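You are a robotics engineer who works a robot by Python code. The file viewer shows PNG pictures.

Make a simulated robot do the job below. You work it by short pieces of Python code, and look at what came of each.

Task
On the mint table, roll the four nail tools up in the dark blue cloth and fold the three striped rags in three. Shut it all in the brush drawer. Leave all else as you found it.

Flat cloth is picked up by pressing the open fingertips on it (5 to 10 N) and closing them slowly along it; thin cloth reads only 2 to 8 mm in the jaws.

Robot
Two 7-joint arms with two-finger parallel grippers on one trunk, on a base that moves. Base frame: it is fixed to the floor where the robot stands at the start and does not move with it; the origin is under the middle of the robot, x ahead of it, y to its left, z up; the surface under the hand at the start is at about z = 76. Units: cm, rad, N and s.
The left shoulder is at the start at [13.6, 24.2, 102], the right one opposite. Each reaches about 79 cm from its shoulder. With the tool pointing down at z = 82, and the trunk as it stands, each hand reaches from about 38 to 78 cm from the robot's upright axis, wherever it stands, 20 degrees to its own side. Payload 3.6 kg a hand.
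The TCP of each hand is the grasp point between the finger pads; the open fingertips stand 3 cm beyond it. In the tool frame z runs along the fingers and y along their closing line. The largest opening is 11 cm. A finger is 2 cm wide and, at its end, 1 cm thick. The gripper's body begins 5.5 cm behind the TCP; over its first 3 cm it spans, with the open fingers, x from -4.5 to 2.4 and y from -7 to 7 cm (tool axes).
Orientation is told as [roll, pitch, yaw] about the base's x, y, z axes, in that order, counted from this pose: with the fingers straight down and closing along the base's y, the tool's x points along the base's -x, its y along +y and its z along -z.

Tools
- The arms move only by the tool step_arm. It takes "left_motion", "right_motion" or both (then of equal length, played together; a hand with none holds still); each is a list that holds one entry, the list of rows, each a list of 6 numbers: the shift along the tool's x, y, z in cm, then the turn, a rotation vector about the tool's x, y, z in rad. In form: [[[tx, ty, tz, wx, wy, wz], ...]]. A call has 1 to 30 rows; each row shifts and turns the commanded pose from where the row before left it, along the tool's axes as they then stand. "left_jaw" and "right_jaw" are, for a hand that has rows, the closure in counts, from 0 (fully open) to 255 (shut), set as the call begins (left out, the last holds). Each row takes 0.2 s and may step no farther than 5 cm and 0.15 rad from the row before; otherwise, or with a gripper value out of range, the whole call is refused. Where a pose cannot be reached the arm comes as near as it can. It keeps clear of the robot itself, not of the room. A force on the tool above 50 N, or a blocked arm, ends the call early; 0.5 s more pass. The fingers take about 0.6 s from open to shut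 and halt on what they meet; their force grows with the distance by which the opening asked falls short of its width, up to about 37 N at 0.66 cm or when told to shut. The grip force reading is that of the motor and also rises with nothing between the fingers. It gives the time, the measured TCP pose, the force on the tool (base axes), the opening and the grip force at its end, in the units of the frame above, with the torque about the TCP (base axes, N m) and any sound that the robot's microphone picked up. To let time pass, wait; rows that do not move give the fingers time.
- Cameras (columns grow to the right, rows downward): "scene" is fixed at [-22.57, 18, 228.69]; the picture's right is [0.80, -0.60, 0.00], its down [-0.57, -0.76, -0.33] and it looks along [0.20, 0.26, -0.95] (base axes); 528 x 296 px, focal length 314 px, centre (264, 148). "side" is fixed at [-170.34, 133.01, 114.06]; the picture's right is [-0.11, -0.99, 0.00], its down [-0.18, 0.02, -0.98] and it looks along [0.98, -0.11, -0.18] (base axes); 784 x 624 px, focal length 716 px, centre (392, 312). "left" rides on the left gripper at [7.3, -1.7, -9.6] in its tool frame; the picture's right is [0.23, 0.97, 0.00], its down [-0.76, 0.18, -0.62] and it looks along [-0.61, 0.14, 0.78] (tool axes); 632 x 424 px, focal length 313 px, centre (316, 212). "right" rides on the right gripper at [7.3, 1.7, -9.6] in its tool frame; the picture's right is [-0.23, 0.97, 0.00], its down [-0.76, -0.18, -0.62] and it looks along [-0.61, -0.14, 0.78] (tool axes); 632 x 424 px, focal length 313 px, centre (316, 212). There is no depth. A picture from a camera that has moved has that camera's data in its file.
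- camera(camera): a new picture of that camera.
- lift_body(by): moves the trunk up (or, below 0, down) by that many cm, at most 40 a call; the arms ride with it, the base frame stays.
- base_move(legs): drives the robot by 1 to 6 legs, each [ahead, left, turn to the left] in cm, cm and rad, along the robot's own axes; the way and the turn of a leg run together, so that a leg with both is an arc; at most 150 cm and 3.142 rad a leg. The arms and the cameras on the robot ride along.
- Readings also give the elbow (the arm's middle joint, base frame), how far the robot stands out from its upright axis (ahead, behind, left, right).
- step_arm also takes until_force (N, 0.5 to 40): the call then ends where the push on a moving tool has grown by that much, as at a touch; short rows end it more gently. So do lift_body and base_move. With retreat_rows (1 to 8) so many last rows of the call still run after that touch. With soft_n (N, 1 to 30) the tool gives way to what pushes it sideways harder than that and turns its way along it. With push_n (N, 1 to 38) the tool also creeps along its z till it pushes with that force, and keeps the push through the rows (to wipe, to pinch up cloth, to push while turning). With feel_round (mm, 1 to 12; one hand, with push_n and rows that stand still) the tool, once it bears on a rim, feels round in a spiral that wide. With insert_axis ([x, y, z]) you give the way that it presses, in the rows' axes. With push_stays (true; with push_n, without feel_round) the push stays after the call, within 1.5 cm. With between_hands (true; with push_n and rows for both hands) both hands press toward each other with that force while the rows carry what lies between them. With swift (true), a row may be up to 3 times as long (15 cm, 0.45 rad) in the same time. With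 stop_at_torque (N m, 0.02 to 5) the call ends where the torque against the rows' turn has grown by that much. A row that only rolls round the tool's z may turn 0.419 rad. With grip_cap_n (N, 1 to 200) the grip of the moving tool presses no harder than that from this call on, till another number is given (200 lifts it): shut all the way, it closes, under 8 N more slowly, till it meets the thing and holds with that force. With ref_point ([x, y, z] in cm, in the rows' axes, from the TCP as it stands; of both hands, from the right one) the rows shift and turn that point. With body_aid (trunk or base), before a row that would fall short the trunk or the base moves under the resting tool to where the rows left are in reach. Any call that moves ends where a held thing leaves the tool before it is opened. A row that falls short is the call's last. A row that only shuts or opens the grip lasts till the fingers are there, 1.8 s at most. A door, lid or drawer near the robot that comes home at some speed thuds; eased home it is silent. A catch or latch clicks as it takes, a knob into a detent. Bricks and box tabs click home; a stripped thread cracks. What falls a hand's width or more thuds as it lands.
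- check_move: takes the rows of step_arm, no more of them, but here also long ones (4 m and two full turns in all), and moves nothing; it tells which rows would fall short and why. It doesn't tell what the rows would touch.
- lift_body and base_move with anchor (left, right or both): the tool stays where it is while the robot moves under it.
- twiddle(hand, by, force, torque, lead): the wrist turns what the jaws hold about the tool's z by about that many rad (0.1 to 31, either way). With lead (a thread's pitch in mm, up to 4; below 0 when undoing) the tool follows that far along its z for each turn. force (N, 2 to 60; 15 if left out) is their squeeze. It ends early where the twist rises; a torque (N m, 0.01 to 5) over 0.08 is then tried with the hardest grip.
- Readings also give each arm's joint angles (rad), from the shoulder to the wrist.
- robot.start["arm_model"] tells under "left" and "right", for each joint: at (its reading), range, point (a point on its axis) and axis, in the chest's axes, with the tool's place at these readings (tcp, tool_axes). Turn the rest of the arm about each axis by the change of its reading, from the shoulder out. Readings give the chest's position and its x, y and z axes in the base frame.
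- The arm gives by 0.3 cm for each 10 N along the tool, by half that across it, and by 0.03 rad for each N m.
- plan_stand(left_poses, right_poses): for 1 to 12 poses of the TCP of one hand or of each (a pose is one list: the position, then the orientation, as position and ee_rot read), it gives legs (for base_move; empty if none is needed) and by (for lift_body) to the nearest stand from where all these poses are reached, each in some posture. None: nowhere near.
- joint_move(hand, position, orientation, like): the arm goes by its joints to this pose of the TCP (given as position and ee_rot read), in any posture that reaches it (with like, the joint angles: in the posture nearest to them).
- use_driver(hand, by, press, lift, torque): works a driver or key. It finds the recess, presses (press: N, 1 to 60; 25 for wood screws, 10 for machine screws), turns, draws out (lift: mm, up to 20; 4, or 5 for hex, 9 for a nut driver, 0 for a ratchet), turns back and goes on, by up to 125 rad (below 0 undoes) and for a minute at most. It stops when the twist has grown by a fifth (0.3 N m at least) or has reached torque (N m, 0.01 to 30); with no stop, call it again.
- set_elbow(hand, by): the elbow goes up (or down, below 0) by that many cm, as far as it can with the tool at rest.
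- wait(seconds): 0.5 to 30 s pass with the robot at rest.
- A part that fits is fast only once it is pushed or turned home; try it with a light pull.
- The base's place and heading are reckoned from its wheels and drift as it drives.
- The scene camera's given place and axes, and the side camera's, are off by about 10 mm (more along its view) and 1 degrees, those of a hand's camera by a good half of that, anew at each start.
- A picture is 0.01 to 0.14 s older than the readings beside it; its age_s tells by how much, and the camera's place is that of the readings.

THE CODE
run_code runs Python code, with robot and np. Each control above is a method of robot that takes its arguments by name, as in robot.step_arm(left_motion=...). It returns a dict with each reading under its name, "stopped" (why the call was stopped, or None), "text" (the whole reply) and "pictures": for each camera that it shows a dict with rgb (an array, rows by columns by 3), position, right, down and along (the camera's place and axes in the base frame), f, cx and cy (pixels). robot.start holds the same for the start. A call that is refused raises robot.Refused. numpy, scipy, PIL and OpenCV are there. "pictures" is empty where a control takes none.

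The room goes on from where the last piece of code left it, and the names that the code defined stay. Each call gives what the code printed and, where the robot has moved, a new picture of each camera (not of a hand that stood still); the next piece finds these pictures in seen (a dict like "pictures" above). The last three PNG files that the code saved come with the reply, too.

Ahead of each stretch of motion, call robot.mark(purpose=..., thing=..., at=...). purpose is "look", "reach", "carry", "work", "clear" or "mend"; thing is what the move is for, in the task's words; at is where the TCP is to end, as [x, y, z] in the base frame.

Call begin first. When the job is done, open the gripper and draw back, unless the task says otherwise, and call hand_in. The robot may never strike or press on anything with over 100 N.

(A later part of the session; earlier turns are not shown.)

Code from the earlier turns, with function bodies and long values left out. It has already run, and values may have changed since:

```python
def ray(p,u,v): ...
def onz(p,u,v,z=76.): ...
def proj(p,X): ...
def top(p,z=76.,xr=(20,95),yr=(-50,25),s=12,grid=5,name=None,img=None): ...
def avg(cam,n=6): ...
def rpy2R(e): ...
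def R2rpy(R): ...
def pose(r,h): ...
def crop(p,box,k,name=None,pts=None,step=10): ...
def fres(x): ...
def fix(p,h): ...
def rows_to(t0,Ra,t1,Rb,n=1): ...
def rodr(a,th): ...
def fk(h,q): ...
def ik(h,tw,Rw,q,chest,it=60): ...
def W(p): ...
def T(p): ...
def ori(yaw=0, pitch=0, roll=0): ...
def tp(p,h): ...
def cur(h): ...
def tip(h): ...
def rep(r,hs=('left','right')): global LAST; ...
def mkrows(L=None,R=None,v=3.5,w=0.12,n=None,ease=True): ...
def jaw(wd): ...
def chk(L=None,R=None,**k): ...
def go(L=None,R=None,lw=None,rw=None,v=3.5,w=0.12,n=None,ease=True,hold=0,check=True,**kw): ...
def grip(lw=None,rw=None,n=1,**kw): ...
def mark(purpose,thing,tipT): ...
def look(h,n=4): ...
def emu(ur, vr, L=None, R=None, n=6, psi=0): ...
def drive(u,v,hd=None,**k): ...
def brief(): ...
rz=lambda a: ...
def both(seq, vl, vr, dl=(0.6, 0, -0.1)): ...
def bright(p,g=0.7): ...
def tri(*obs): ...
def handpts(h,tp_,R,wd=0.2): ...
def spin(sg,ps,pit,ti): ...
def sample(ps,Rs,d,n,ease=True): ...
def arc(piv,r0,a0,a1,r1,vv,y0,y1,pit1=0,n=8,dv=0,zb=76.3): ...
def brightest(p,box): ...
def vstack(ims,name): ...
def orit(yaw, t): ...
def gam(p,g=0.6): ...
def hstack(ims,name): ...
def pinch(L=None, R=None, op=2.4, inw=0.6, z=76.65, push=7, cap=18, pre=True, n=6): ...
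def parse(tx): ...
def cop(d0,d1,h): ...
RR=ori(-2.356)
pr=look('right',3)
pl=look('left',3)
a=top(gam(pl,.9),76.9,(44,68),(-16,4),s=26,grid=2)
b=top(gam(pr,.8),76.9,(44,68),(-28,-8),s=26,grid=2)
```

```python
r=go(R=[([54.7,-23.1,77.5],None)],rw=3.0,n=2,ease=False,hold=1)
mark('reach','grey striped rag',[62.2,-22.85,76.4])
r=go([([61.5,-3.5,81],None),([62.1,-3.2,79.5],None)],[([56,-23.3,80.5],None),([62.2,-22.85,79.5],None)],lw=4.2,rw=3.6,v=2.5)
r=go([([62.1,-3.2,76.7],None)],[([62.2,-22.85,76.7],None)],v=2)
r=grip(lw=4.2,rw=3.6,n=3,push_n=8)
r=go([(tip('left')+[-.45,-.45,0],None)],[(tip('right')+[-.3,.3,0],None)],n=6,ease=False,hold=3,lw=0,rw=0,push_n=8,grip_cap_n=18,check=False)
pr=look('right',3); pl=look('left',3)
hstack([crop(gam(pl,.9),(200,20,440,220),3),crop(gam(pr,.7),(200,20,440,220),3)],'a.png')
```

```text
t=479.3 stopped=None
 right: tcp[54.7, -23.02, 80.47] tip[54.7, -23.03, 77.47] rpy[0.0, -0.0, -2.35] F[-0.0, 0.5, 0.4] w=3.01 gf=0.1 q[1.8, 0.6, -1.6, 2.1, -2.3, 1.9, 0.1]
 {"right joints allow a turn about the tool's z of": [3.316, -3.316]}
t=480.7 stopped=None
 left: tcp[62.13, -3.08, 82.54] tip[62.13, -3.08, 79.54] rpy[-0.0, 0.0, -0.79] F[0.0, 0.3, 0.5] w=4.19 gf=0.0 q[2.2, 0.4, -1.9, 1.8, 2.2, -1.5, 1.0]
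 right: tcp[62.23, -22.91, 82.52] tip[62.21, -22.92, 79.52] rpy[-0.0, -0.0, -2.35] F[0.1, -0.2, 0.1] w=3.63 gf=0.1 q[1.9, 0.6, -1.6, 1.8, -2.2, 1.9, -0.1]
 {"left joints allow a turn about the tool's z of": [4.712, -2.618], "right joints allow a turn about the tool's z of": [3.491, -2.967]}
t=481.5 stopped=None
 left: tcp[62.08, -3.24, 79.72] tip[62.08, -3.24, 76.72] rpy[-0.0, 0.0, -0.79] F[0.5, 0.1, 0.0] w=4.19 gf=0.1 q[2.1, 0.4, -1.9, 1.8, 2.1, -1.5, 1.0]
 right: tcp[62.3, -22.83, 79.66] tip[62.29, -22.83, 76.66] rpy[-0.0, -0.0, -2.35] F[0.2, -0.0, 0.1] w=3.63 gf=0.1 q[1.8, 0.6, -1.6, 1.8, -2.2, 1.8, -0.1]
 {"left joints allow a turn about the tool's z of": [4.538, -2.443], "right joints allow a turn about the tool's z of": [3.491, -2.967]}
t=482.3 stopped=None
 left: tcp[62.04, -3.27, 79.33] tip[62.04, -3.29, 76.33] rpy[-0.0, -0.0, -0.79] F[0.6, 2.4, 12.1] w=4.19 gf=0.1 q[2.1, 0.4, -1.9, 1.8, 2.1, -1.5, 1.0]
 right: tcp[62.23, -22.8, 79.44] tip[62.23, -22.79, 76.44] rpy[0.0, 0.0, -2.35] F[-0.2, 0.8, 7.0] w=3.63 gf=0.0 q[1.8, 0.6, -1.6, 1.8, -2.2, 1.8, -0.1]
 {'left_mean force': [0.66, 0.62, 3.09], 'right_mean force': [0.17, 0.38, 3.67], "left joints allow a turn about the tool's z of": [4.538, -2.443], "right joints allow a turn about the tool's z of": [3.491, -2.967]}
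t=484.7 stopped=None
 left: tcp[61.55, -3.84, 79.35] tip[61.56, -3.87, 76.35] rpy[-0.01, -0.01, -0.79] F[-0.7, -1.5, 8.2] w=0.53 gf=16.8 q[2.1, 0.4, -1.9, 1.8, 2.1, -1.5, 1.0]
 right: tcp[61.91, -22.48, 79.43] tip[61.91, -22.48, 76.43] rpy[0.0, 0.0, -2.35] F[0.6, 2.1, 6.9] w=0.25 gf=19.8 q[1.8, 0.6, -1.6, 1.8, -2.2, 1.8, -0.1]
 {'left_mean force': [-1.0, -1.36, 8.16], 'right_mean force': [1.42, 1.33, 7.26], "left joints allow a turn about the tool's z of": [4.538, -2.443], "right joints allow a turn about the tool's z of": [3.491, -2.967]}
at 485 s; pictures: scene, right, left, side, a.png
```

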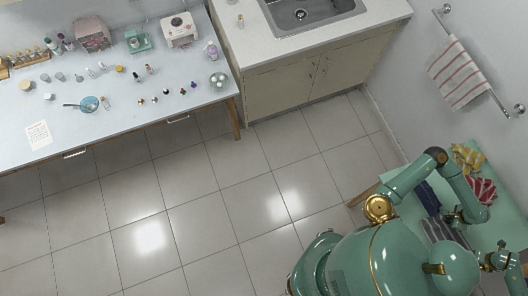

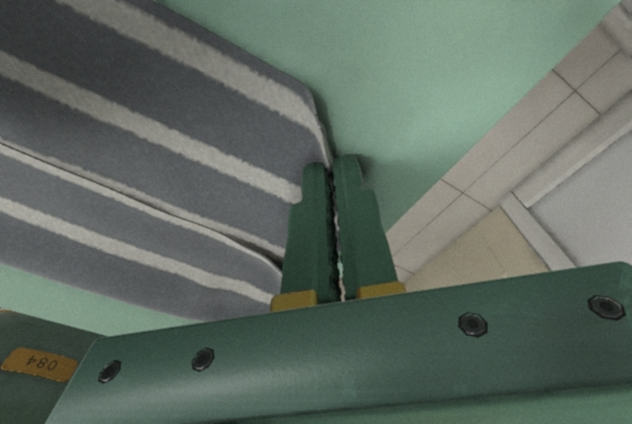

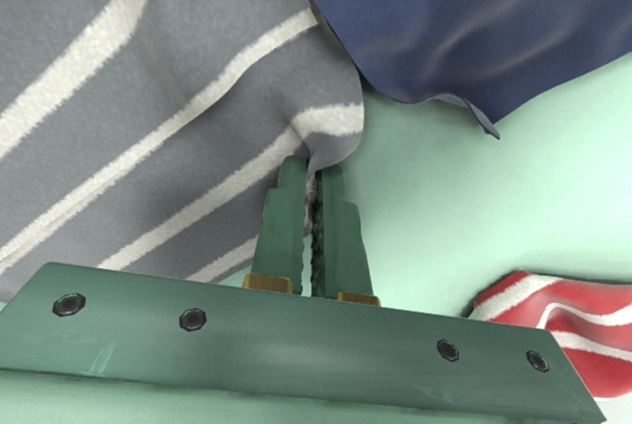

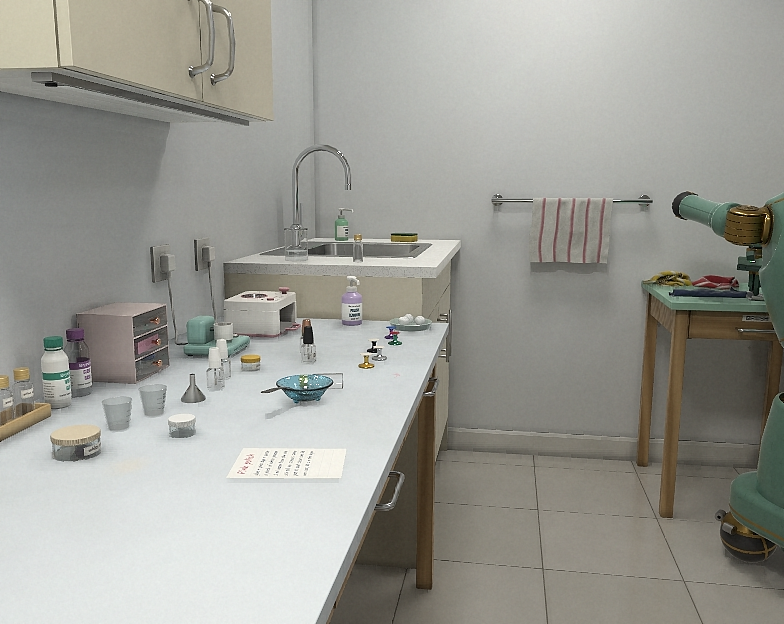

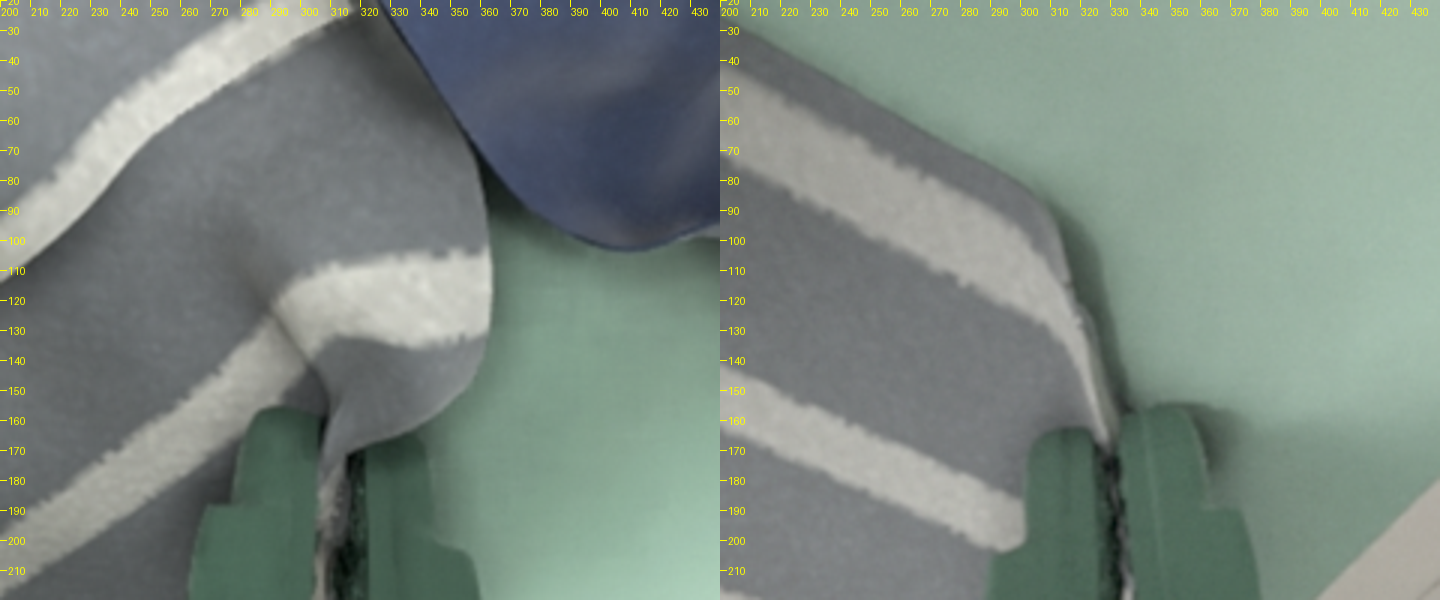

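```python
mark('work','grey striped rag',[52.5,-22.3,77.8])
wp=[(60.4,79.2,.2),(57.2,81,.5),(54.2,80.3,.8),(52.5,77.9,1)]
L=[([u-.1,-3.9,z],ori(-.785-1.7*k)) for u,z,k in wp]
R=[([u,-22.3,z],ori(-2.356+1.7*k)) for u,z,k in wp]
r=go(L,R,v=1.3,w=.12)
pr=look('right',3); pl=look('left',3)
a=top(gam(pl,.9),77,(42,64),(-14,4),s=28,grid=2); b=top(gam(pr,.8),77,(42,64),(-28,-10),s=28,grid=2)
hstack([a,b],'t.png')
```

```text
t=488.3 stopped=None
 left: tcp[52.43, -3.84, 80.55] tip[52.45, -3.84, 77.55] rpy[0.0, 0.01, -2.49] F[0.2, -2.4, 0.4] w=0.34 gf=17.3 q[1.9, 0.5, -1.7, 2.1, 2.1, -1.8, -0.3]
 right: tcp[52.47, -22.31, 80.53] tip[52.46, -22.3, 77.53] rpy[0.0, 0.01, -0.66] F[-0.2, 3.2, 0.2] w=0.25 gf=18.8 q[2.0, 0.6, -1.8, 2.2, -2.1, 1.7, -1.4]
 {"left joints allow a turn about the tool's z of": [3.316, -4.014], "right joints allow a turn about the tool's z of": [4.887, -1.745]}
at 488 s; pictures: scene, right, left, side, t.png
```

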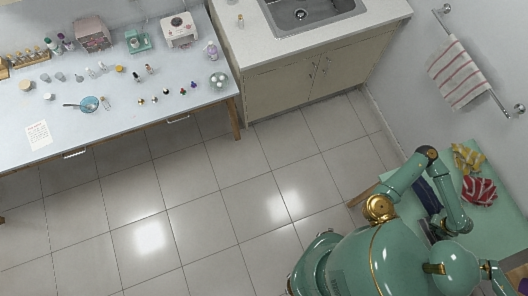

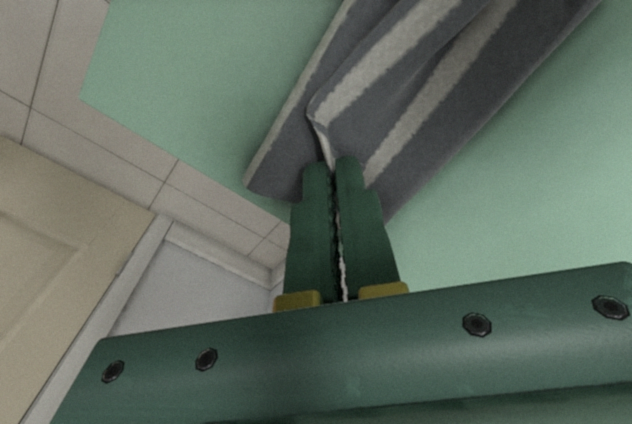

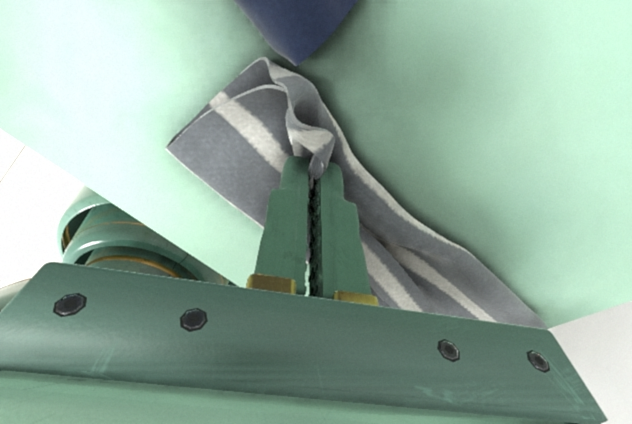

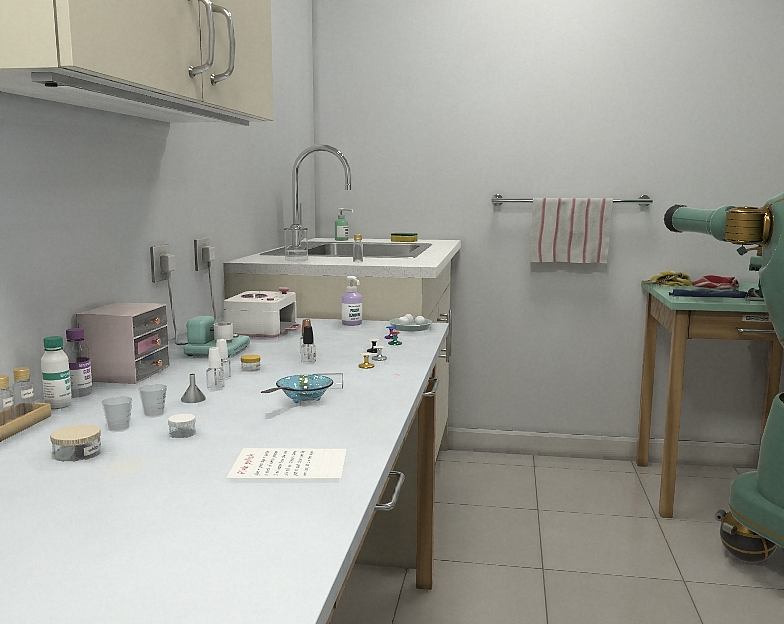

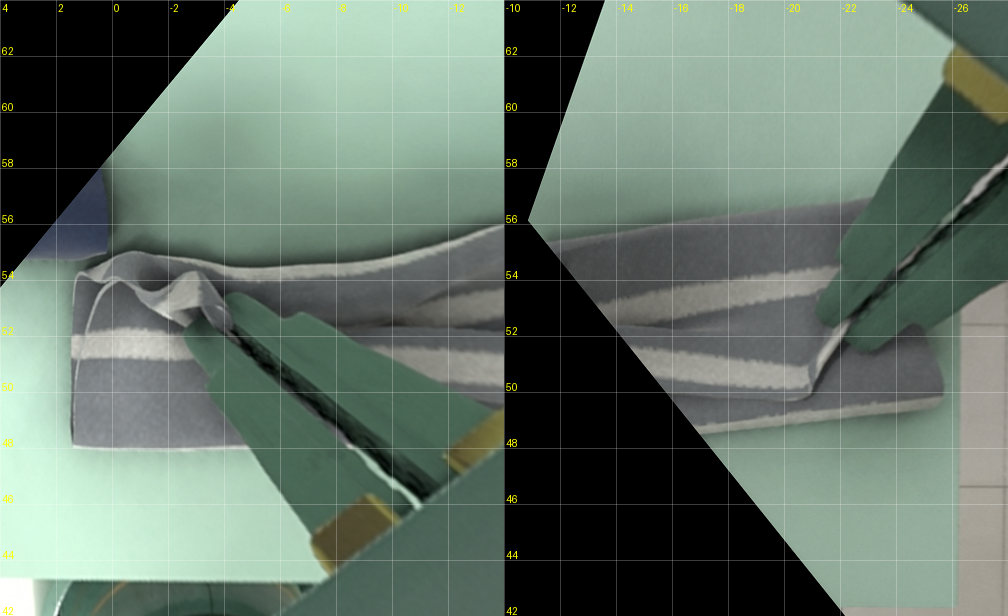

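```python
r=go([([54.3,-3.9,79],None),([55.2,-3.9,78.3],None)],[([53.0,-22.2,78.6],None),([53.4,-22.2,78],None)],v=1.0)
pr=look('right',3); pl=look('left',3)
a=top(gam(pl,.9),77,(42,64),(-14,4),s=28,grid=2); b=top(gam(pr,.8),77,(42,64),(-28,-10),s=28,grid=2)
hstack([a,b],'t.png')
```

```text
t=489.8 stopped=None
 left: tcp[55.22, -3.83, 81.32] tip[55.23, -3.82, 78.32] rpy[-0.0, 0.01, -2.48] F[-0.2, -1.7, 0.2] w=0.34 gf=17.3 q[1.9, 0.5, -1.7, 2.0, 2.1, -1.8, -0.4]
 right: tcp[53.47, -22.19, 81.01] tip[53.46, -22.19, 78.01] rpy[0.0, 0.0, -0.66] F[0.1, 2.1, 0.4] w=0.25 gf=19.4 q[2.0, 0.6, -1.8, 2.2, -2.1, 1.7, -1.4]
 {"left joints allow a turn about the tool's z of": [3.142, -4.189], "right joints allow a turn about the tool's z of": [4.887, -1.571]}
at 490 s; pictures: scene, right, left, side, t.png
```

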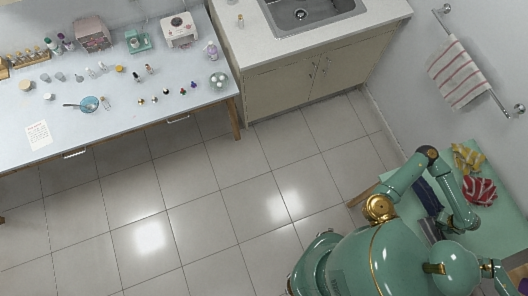

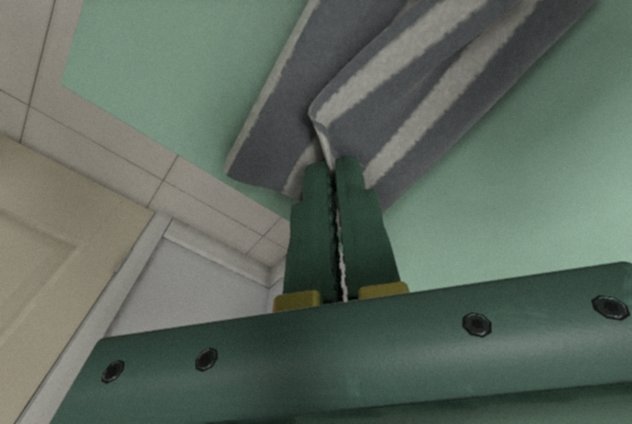

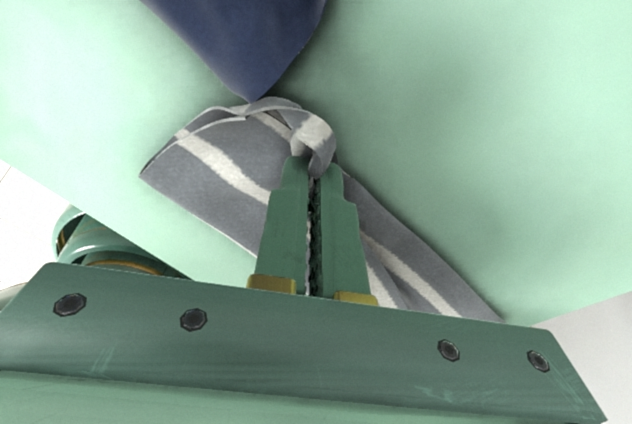

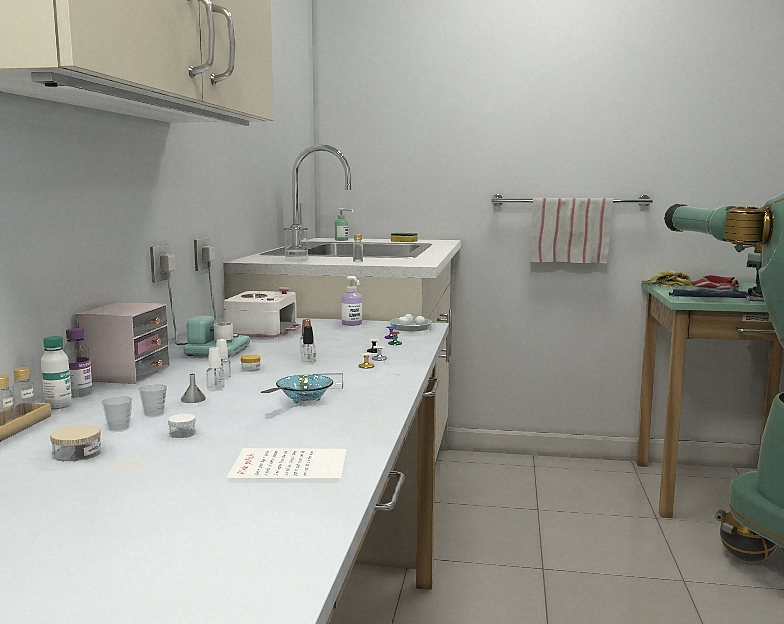

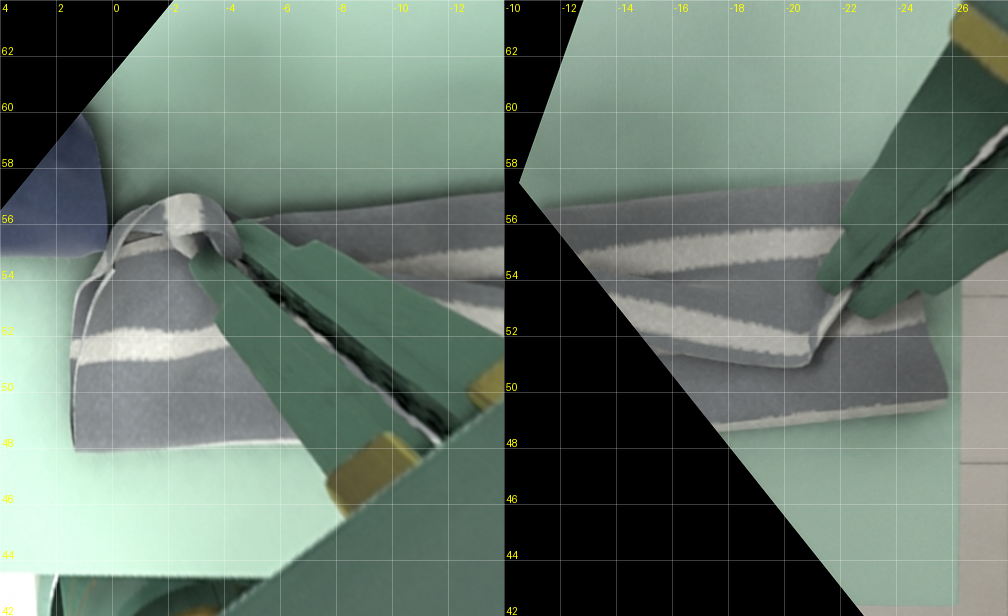

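```python
mark('clear','grey striped rag',[51,-24,83])
r=go([([54.2,-3.5,78],None)],[([53.2,-22.4,77.8],None)],v=.8)
r=go([([53.4,-2.7,78.2],None),([51.5,-1.2,79.2],None),([51.5,-1,83],ori(-2.3))],[([52.8,-22.9,78],None),([51.6,-24,79.2],None),([51.5,-24,83],ori(-.8))],lw=2.6,rw=3,v=1.2)
pr=look('right',3); pl=look('left',3)
a=top(gam(pl,.9),77,(42,64),(-14,4),s=28,grid=2); b=top(gam(pr,.8),77,(42,64),(-28,-10),s=28,grid=2)
hstack([a,b],'t.png')
```

```text
t=490.6 stopped=None
 left: tcp[54.16, -3.68, 80.99] tip[54.18, -3.68, 77.99] rpy[0.0, 0.0, -2.48] F[0.4, -3.8, 0.1] w=0.34 gf=18.2 q[1.9, 0.5, -1.7, 2.1, 2.1, -1.8, -0.3]
 right: tcp[53.17, -22.32, 80.83] tip[53.16, -22.3, 77.83] rpy[0.0, 0.01, -0.66] F[-0.1, 4.3, 0.2] w=0.25 gf=19.2 q[2.0, 0.6, -1.8, 2.2, -2.1, 1.7, -1.4]
 {"left joints allow a turn about the tool's z of": [3.316, -4.189], "right joints allow a turn about the tool's z of": [4.887, -1.571]}
t=492.9 stopped=None
 left: tcp[51.49, -0.9, 86.06] tip[51.48, -0.89, 83.06] rpy[-0.01, -0.0, -2.3] F[-0.1, 0.1, -0.2] w=2.54 gf=0.0 q[2.1, 0.6, -1.7, 2.2, 2.3, -1.8, -0.1]
 right: tcp[51.54, -24.13, 85.96] tip[51.54, -24.13, 82.96] rpy[-0.0, -0.0, -0.8] F[-0.1, 0.2, 0.0] w=3.04 gf=0.1 q[2.1, 0.7, -1.7, 2.3, -2.0, 1.8, -1.3]
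 {"left joints allow a turn about the tool's z of": [3.491, -4.014], "right joints allow a turn about the tool's z of": [4.887, -1.745]}
at 493 s; pictures: scene, right, left, side, t.png
```

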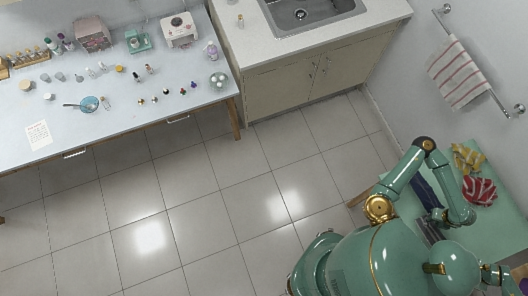

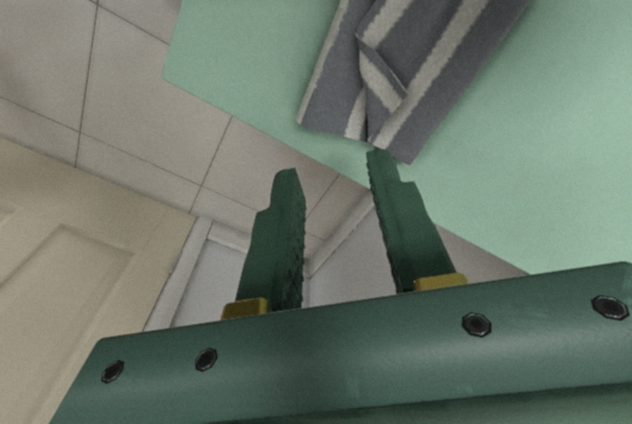

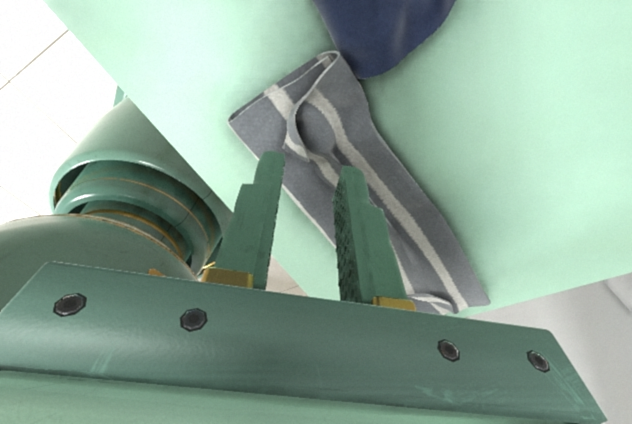

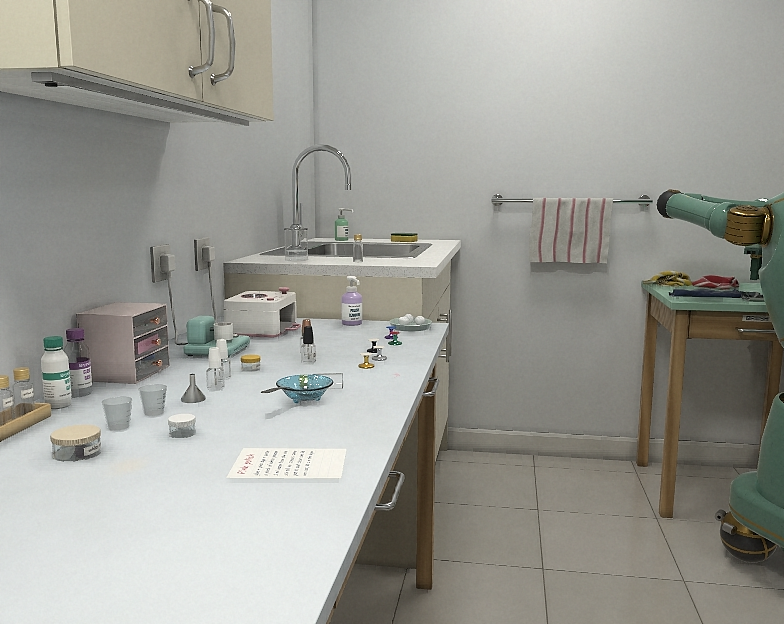

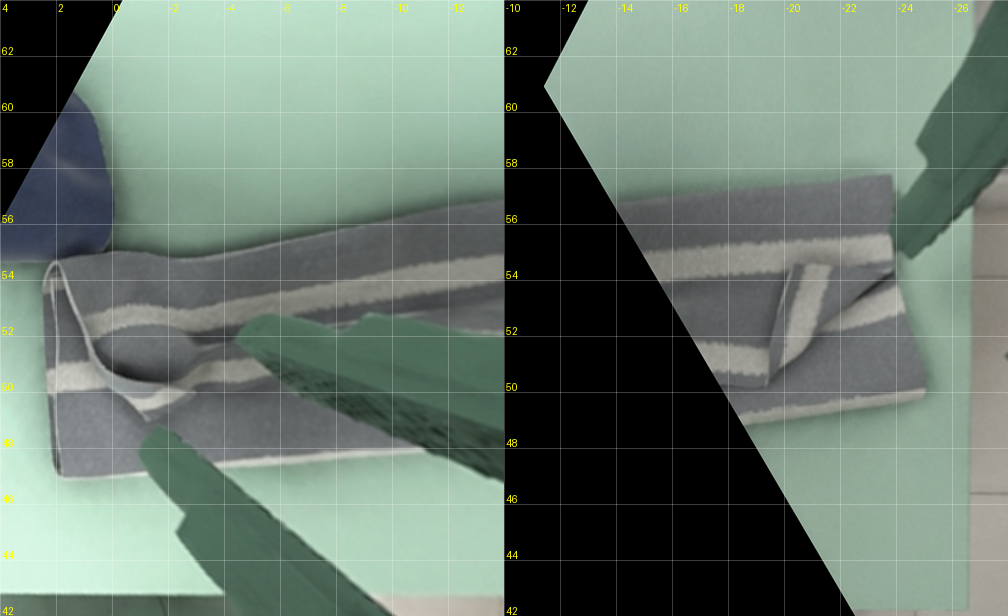

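```python
pr=look('right',6); pl=look('left',6)
a=crop(gam(pr,.7),(290,10,440,170),5); b=crop(gam(pl,.9),(220,40,380,200),5)
hstack([b,a],'a.png')
crop(gam(pl,.9),(390,270,500,325),8,'b.png',step=5)
```

```text
at 493 s; pictures: a.png, b.png
```

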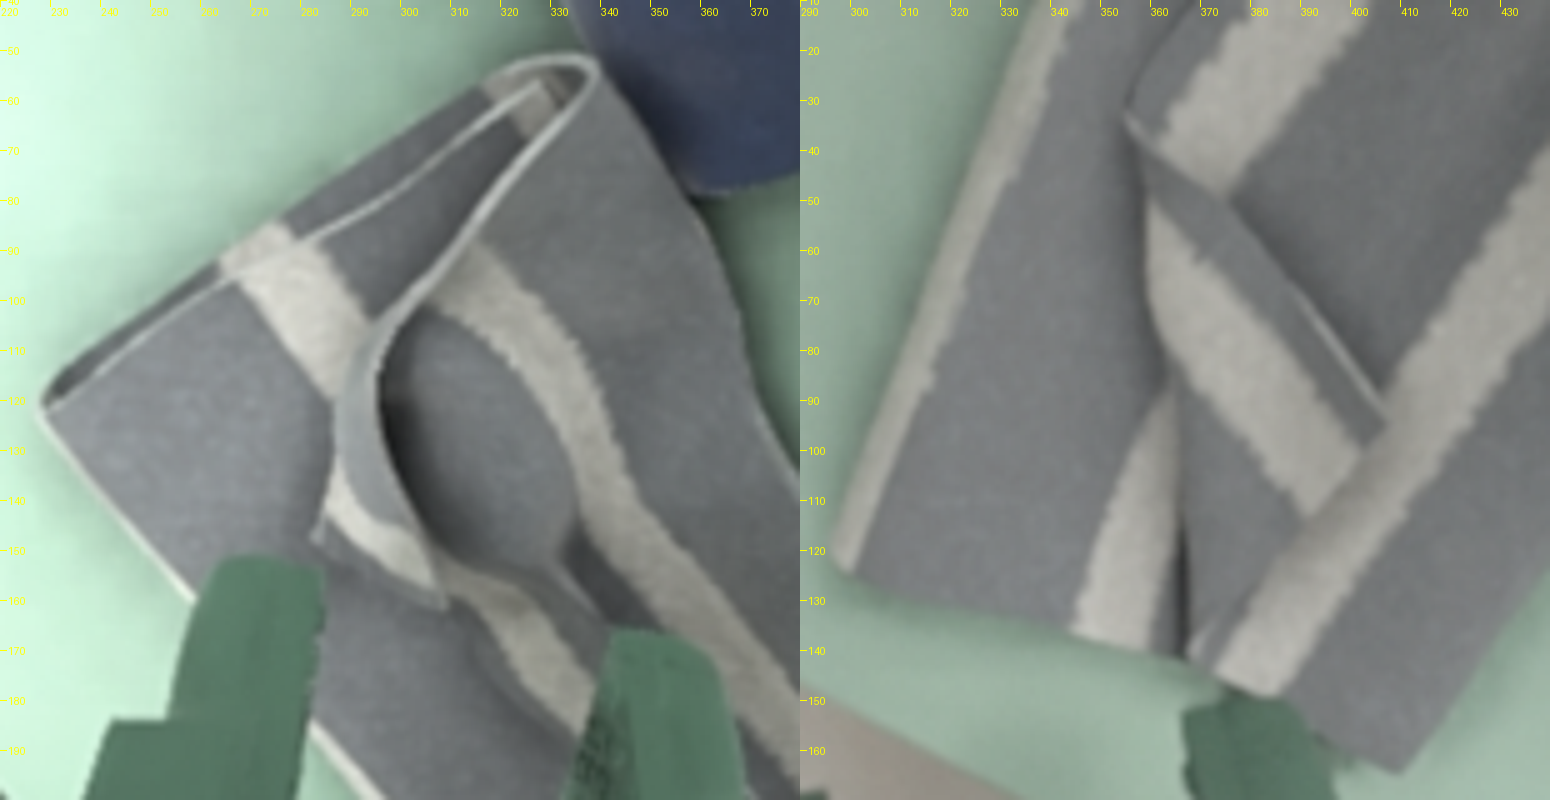

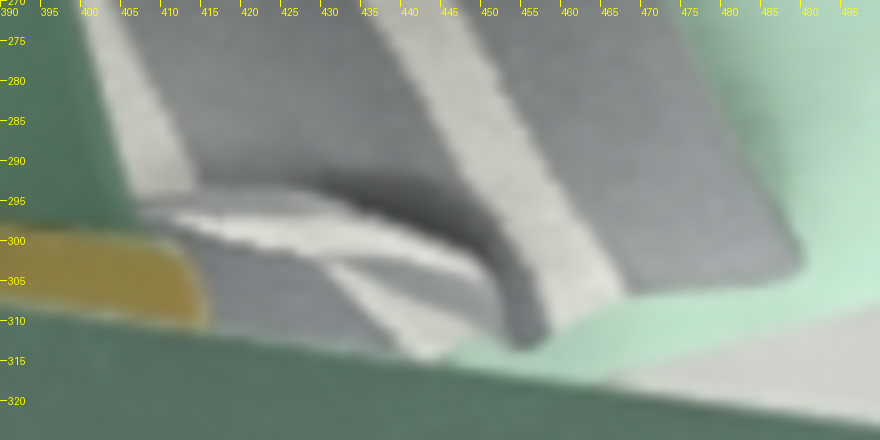

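```python
print(tri((pr,407,125),(pl,450,302)))
for z in (77.5,78.5,79.5): print(z,onz(pl,308,162,z).round(1),onz(pl,283,148,z).round(1),onz(pl,292,120,z).round(1))
mark('mend','grey striped rag',[49.3,-25.3,77.3])
RL=ori(-2.356); RR=ori(-.785)
L=[([53,-3.8,80.5],RL),([52.9,-3.7,77.6],RL),([50,-.7,77.6],RL),([47.6,1.7,77.4],RL)]
R=[([56,-18.9,80.5],RR),([55.9,-19,77.15],RR),([52.8,-22.1,77.3],RR),([50.4,-24.5,77.3],RR)]
r=go(L,R,lw=0.5,rw=0.5,v=1.2)
pr=look('right',3); pl=look('left',3)
a=top(gam(pl,.9),77,(42,64),(-14,4),s=28,grid=2); b=top(gam(pr,.8),77,(42,64),(-28,-10),s=28,grid=2)
hstack([a,b],'t.png')
```

```text
(array([ 54.74, -21.35,  78.42]), [0.31, 0.31])
77.5 [50.  -2.7 77.5] [49.2 -1.1 77.5] [50.6  0.2 77.5]
78.5 [50.3 -2.2 78.5] [49.5 -0.7 78.5] [50.9  0.5 78.5]
79.5 [50.6 -1.8 79.5] [49.8 -0.3 79.5] [51.1  0.8 79.5]
t=497.3 stopped=None
 left: tcp[47.61, 1.77, 80.34] tip[47.62, 1.78, 77.34] rpy[0.0, 0.01, -2.36] F[0.2, 0.1, 0.2] w=0.59 gf=0.0 q[2.0, 0.7, -1.7, 2.4, 2.0, -1.7, -0.1]
 right: tcp[50.41, -24.44, 80.29] tip[50.41, -24.46, 77.29] rpy[-0.01, -0.0, -0.78] F[0.1, 0.2, 0.2] w=0.5 gf=0.0 q[2.0, 0.7, -1.8, 2.3, -2.1, 1.7, -1.3]
 {"left joints allow a turn about the tool's z of": [3.491, -3.316], "right joints allow a turn about the tool's z of": [4.887, -1.92]}
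at 497 s; pictures: scene, right, left, side, t.png
```

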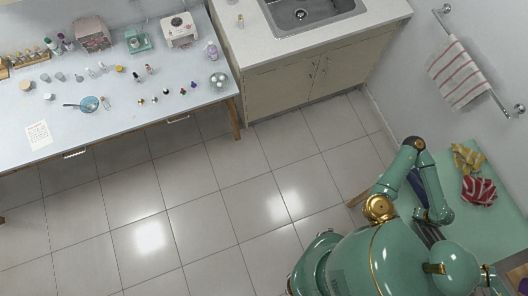

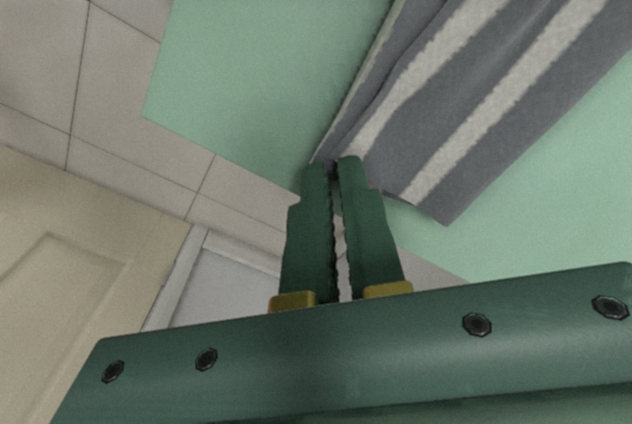

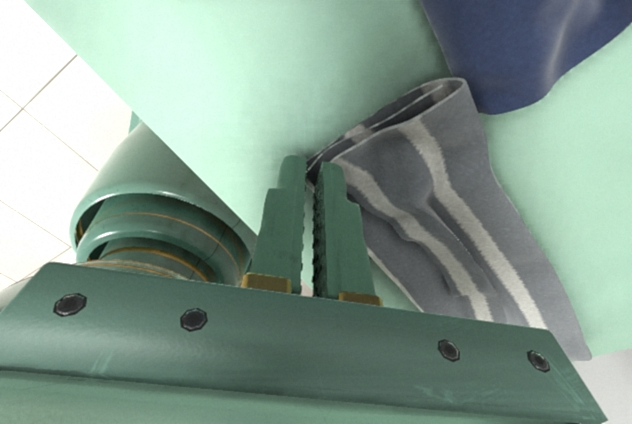

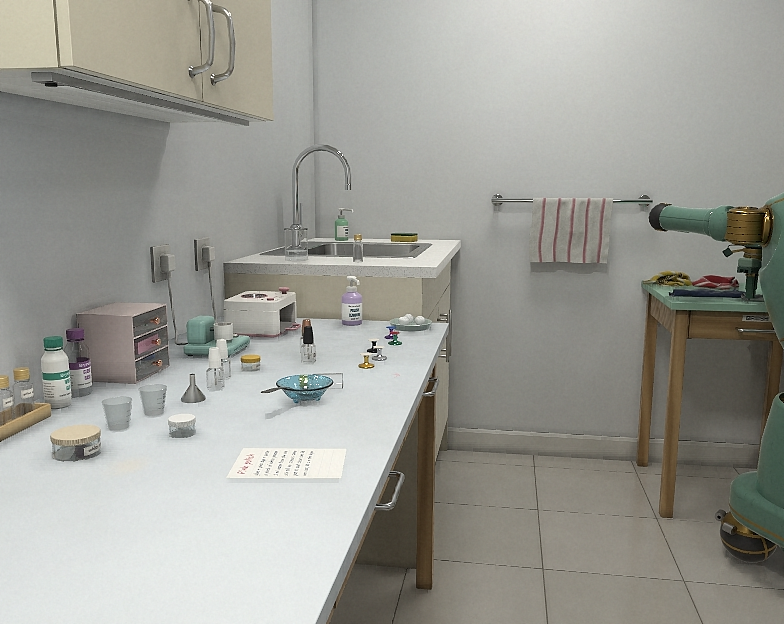

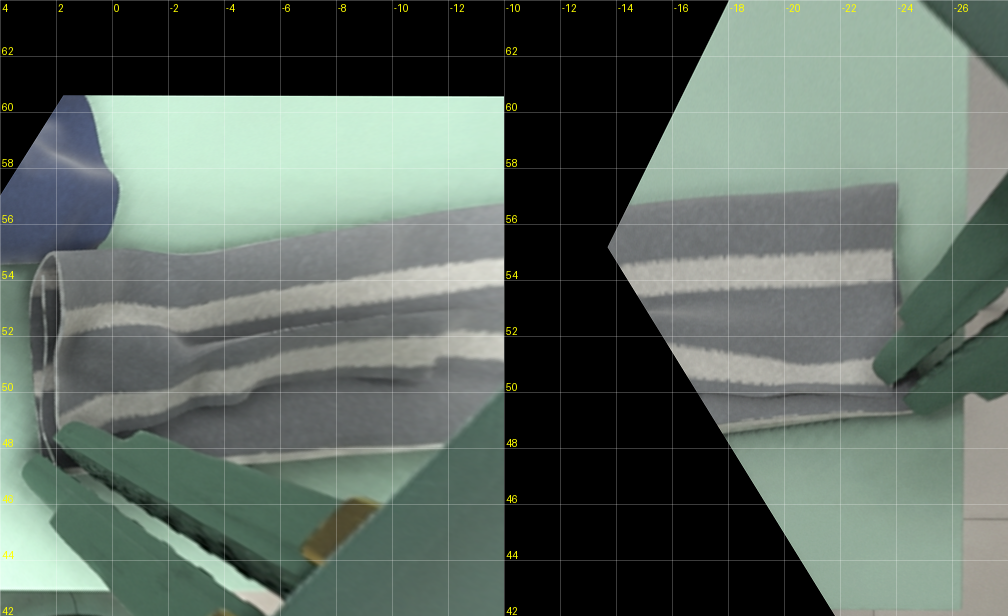

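```python
pl=look('left',6)
crop(gam(pl,1.0),(300,60,600,370),3,'a.png',step=20)
```

```text
at 497 s; pictures: a.png
```

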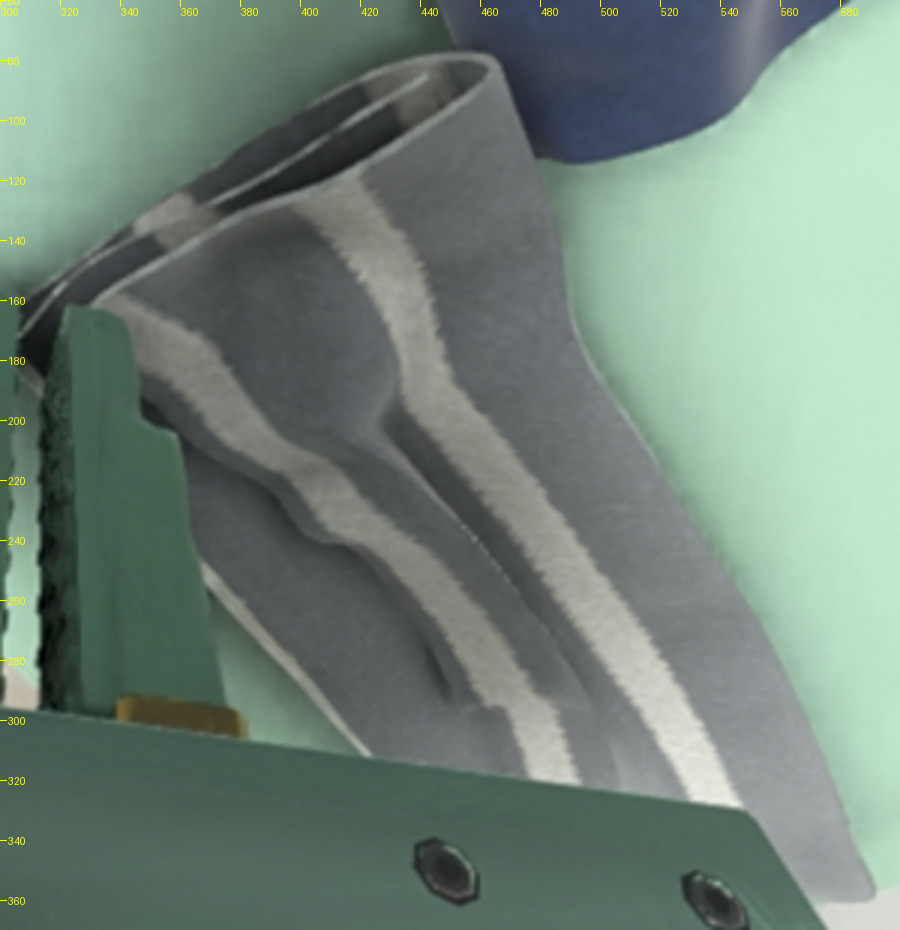

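```python
mark('mend','grey striped rag',[48.3,-7.5,77.2])
RL=ori(-1.6)
L=[([48,1.7,80],ori(-2.2)),([54.8,-7,80],RL),([54.6,-7.5,77.15],RL),([48.5,-7.5,77.15],RL),([48.2,-7.3,82],RL)]
R=[([50.4,-24.6,80],None),([52,-25,83],None),([53,-25,84],None),([55,-26,85],None),([56,-26,86],None)]
r=go(L,R,lw=0.5,v=1.6)
pr=look('right',3); pl=look('left',3); ps=avg('scene',4)
a=top(gam(pl,.9),77,(42,64),(-26,4),s=28,grid=2,name='t.png')
```

```text
t=501.8 stopped=None
 left: tcp[48.27, -7.3, 85.02] tip[48.27, -7.32, 82.02] rpy[-0.0, -0.0, -1.6] F[0.4, 0.2, 0.6] w=0.59 gf=0.1 q[2.2, 0.3, -1.8, 2.2, 2.2, -1.6, 0.7]
 right: tcp[55.97, -26.07, 89.06] tip[55.96, -26.1, 86.06] rpy[-0.01, -0.0, -0.78] F[-0.4, 0.5, -0.1] w=0.5 gf=0.0 q[2.2, 0.7, -1.7, 2.1, -1.9, 1.8, -1.6]
 {"left joints allow a turn about the tool's z of": [4.538, -3.316], "right joints allow a turn about the tool's z of": [5.061, -1.396]}
at 502 s; pictures: scene, right, left, side, t.png
```

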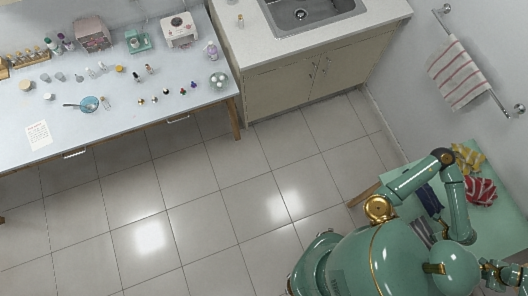

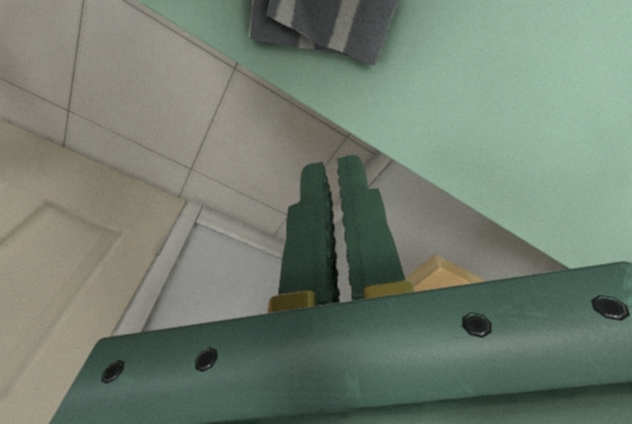

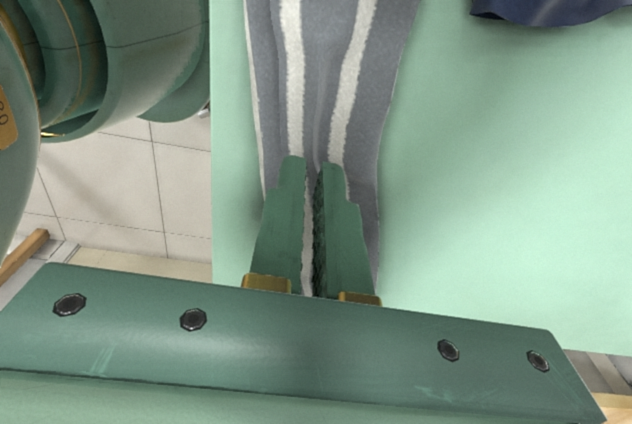

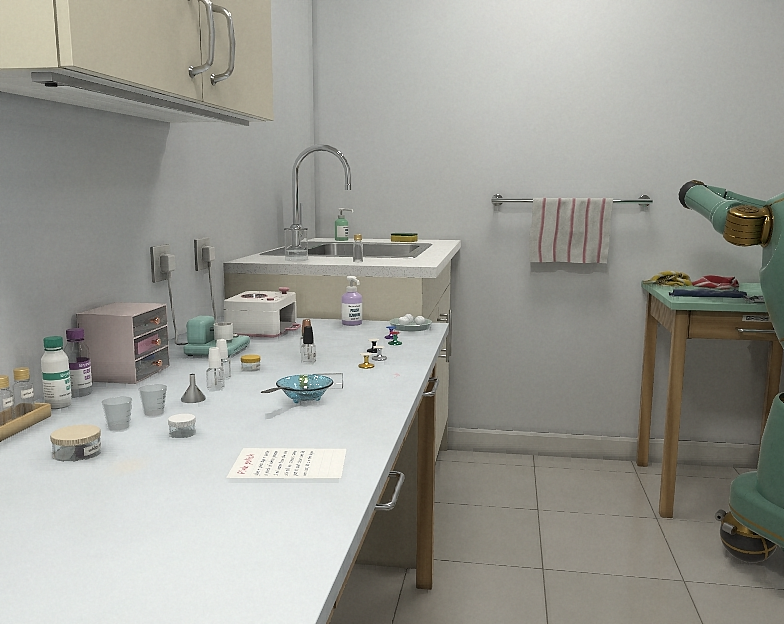

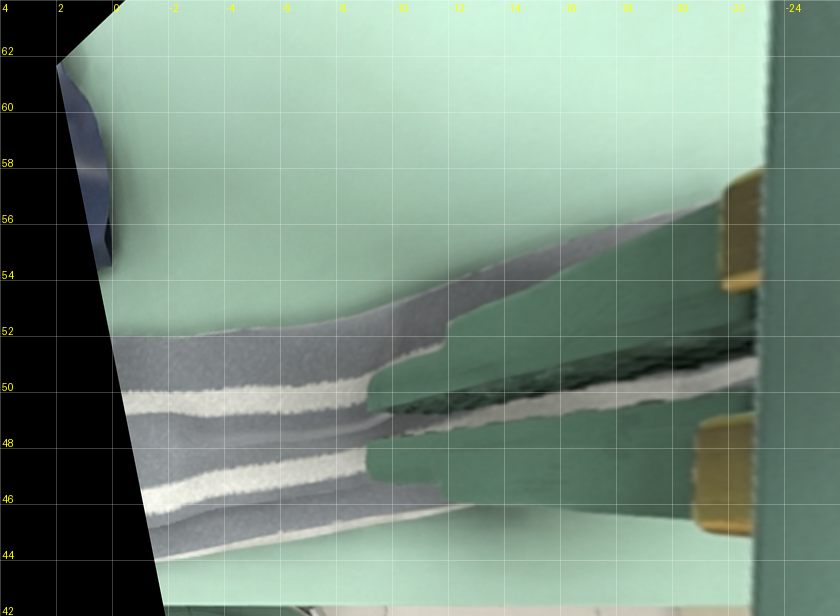

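```python
mark('reach','red striped rag',[73,4,86])
L=[([58,-2,88],ori(-.9,-.1,0)),([73,6,88],ori(-.2,-.2,0))]
R=[([62,-20,88],ori(-.5,-.1,0)),([73,-12,88],ori(0.0,-.2,.15))]
print(chk(L,R))
r=go(L,R,lw=4,rw=4)
pr=look('right',5); pl=look('left',5); ps=avg('scene',4)
a=top(gam(pl,1),78,(70,98),(-8,14),s=26,grid=2); b=top(gam(pr,.9),78,(70,98),(-8,14),s=26,grid=2)
hstack([a,b],'t.png')
crop(gam(ps),(390,170,528,296),6,'a.png')
```

```text
13 rows: every row is in reach
t=504.9 stopped=None
 left: tcp[72.49, 6.01, 90.94] tip[73.09, 6.03, 88.0] rpy[0.05, -0.2, -0.2] F[0.5, 0.2, 0.1] w=4.0 gf=0.1 q[2.3, 0.6, -2.0, 1.6, 2.2, -1.6, 1.2]
 right: tcp[72.42, -12.46, 90.96] tip[73.02, -12.03, 88.05] rpy[0.15, -0.2, -0.03] F[0.5, 0.4, 0.4] w=4.0 gf=0.0 q[2.2, 0.2, -1.7, 1.4, -1.9, 1.6, -2.5]
 {"left joints allow a turn about the tool's z of": [4.887, -2.094], "right joints allow a turn about the tool's z of": [5.934, -0.524]}
at 505 s; pictures: scene, right, left, side, t.png, a.png
```

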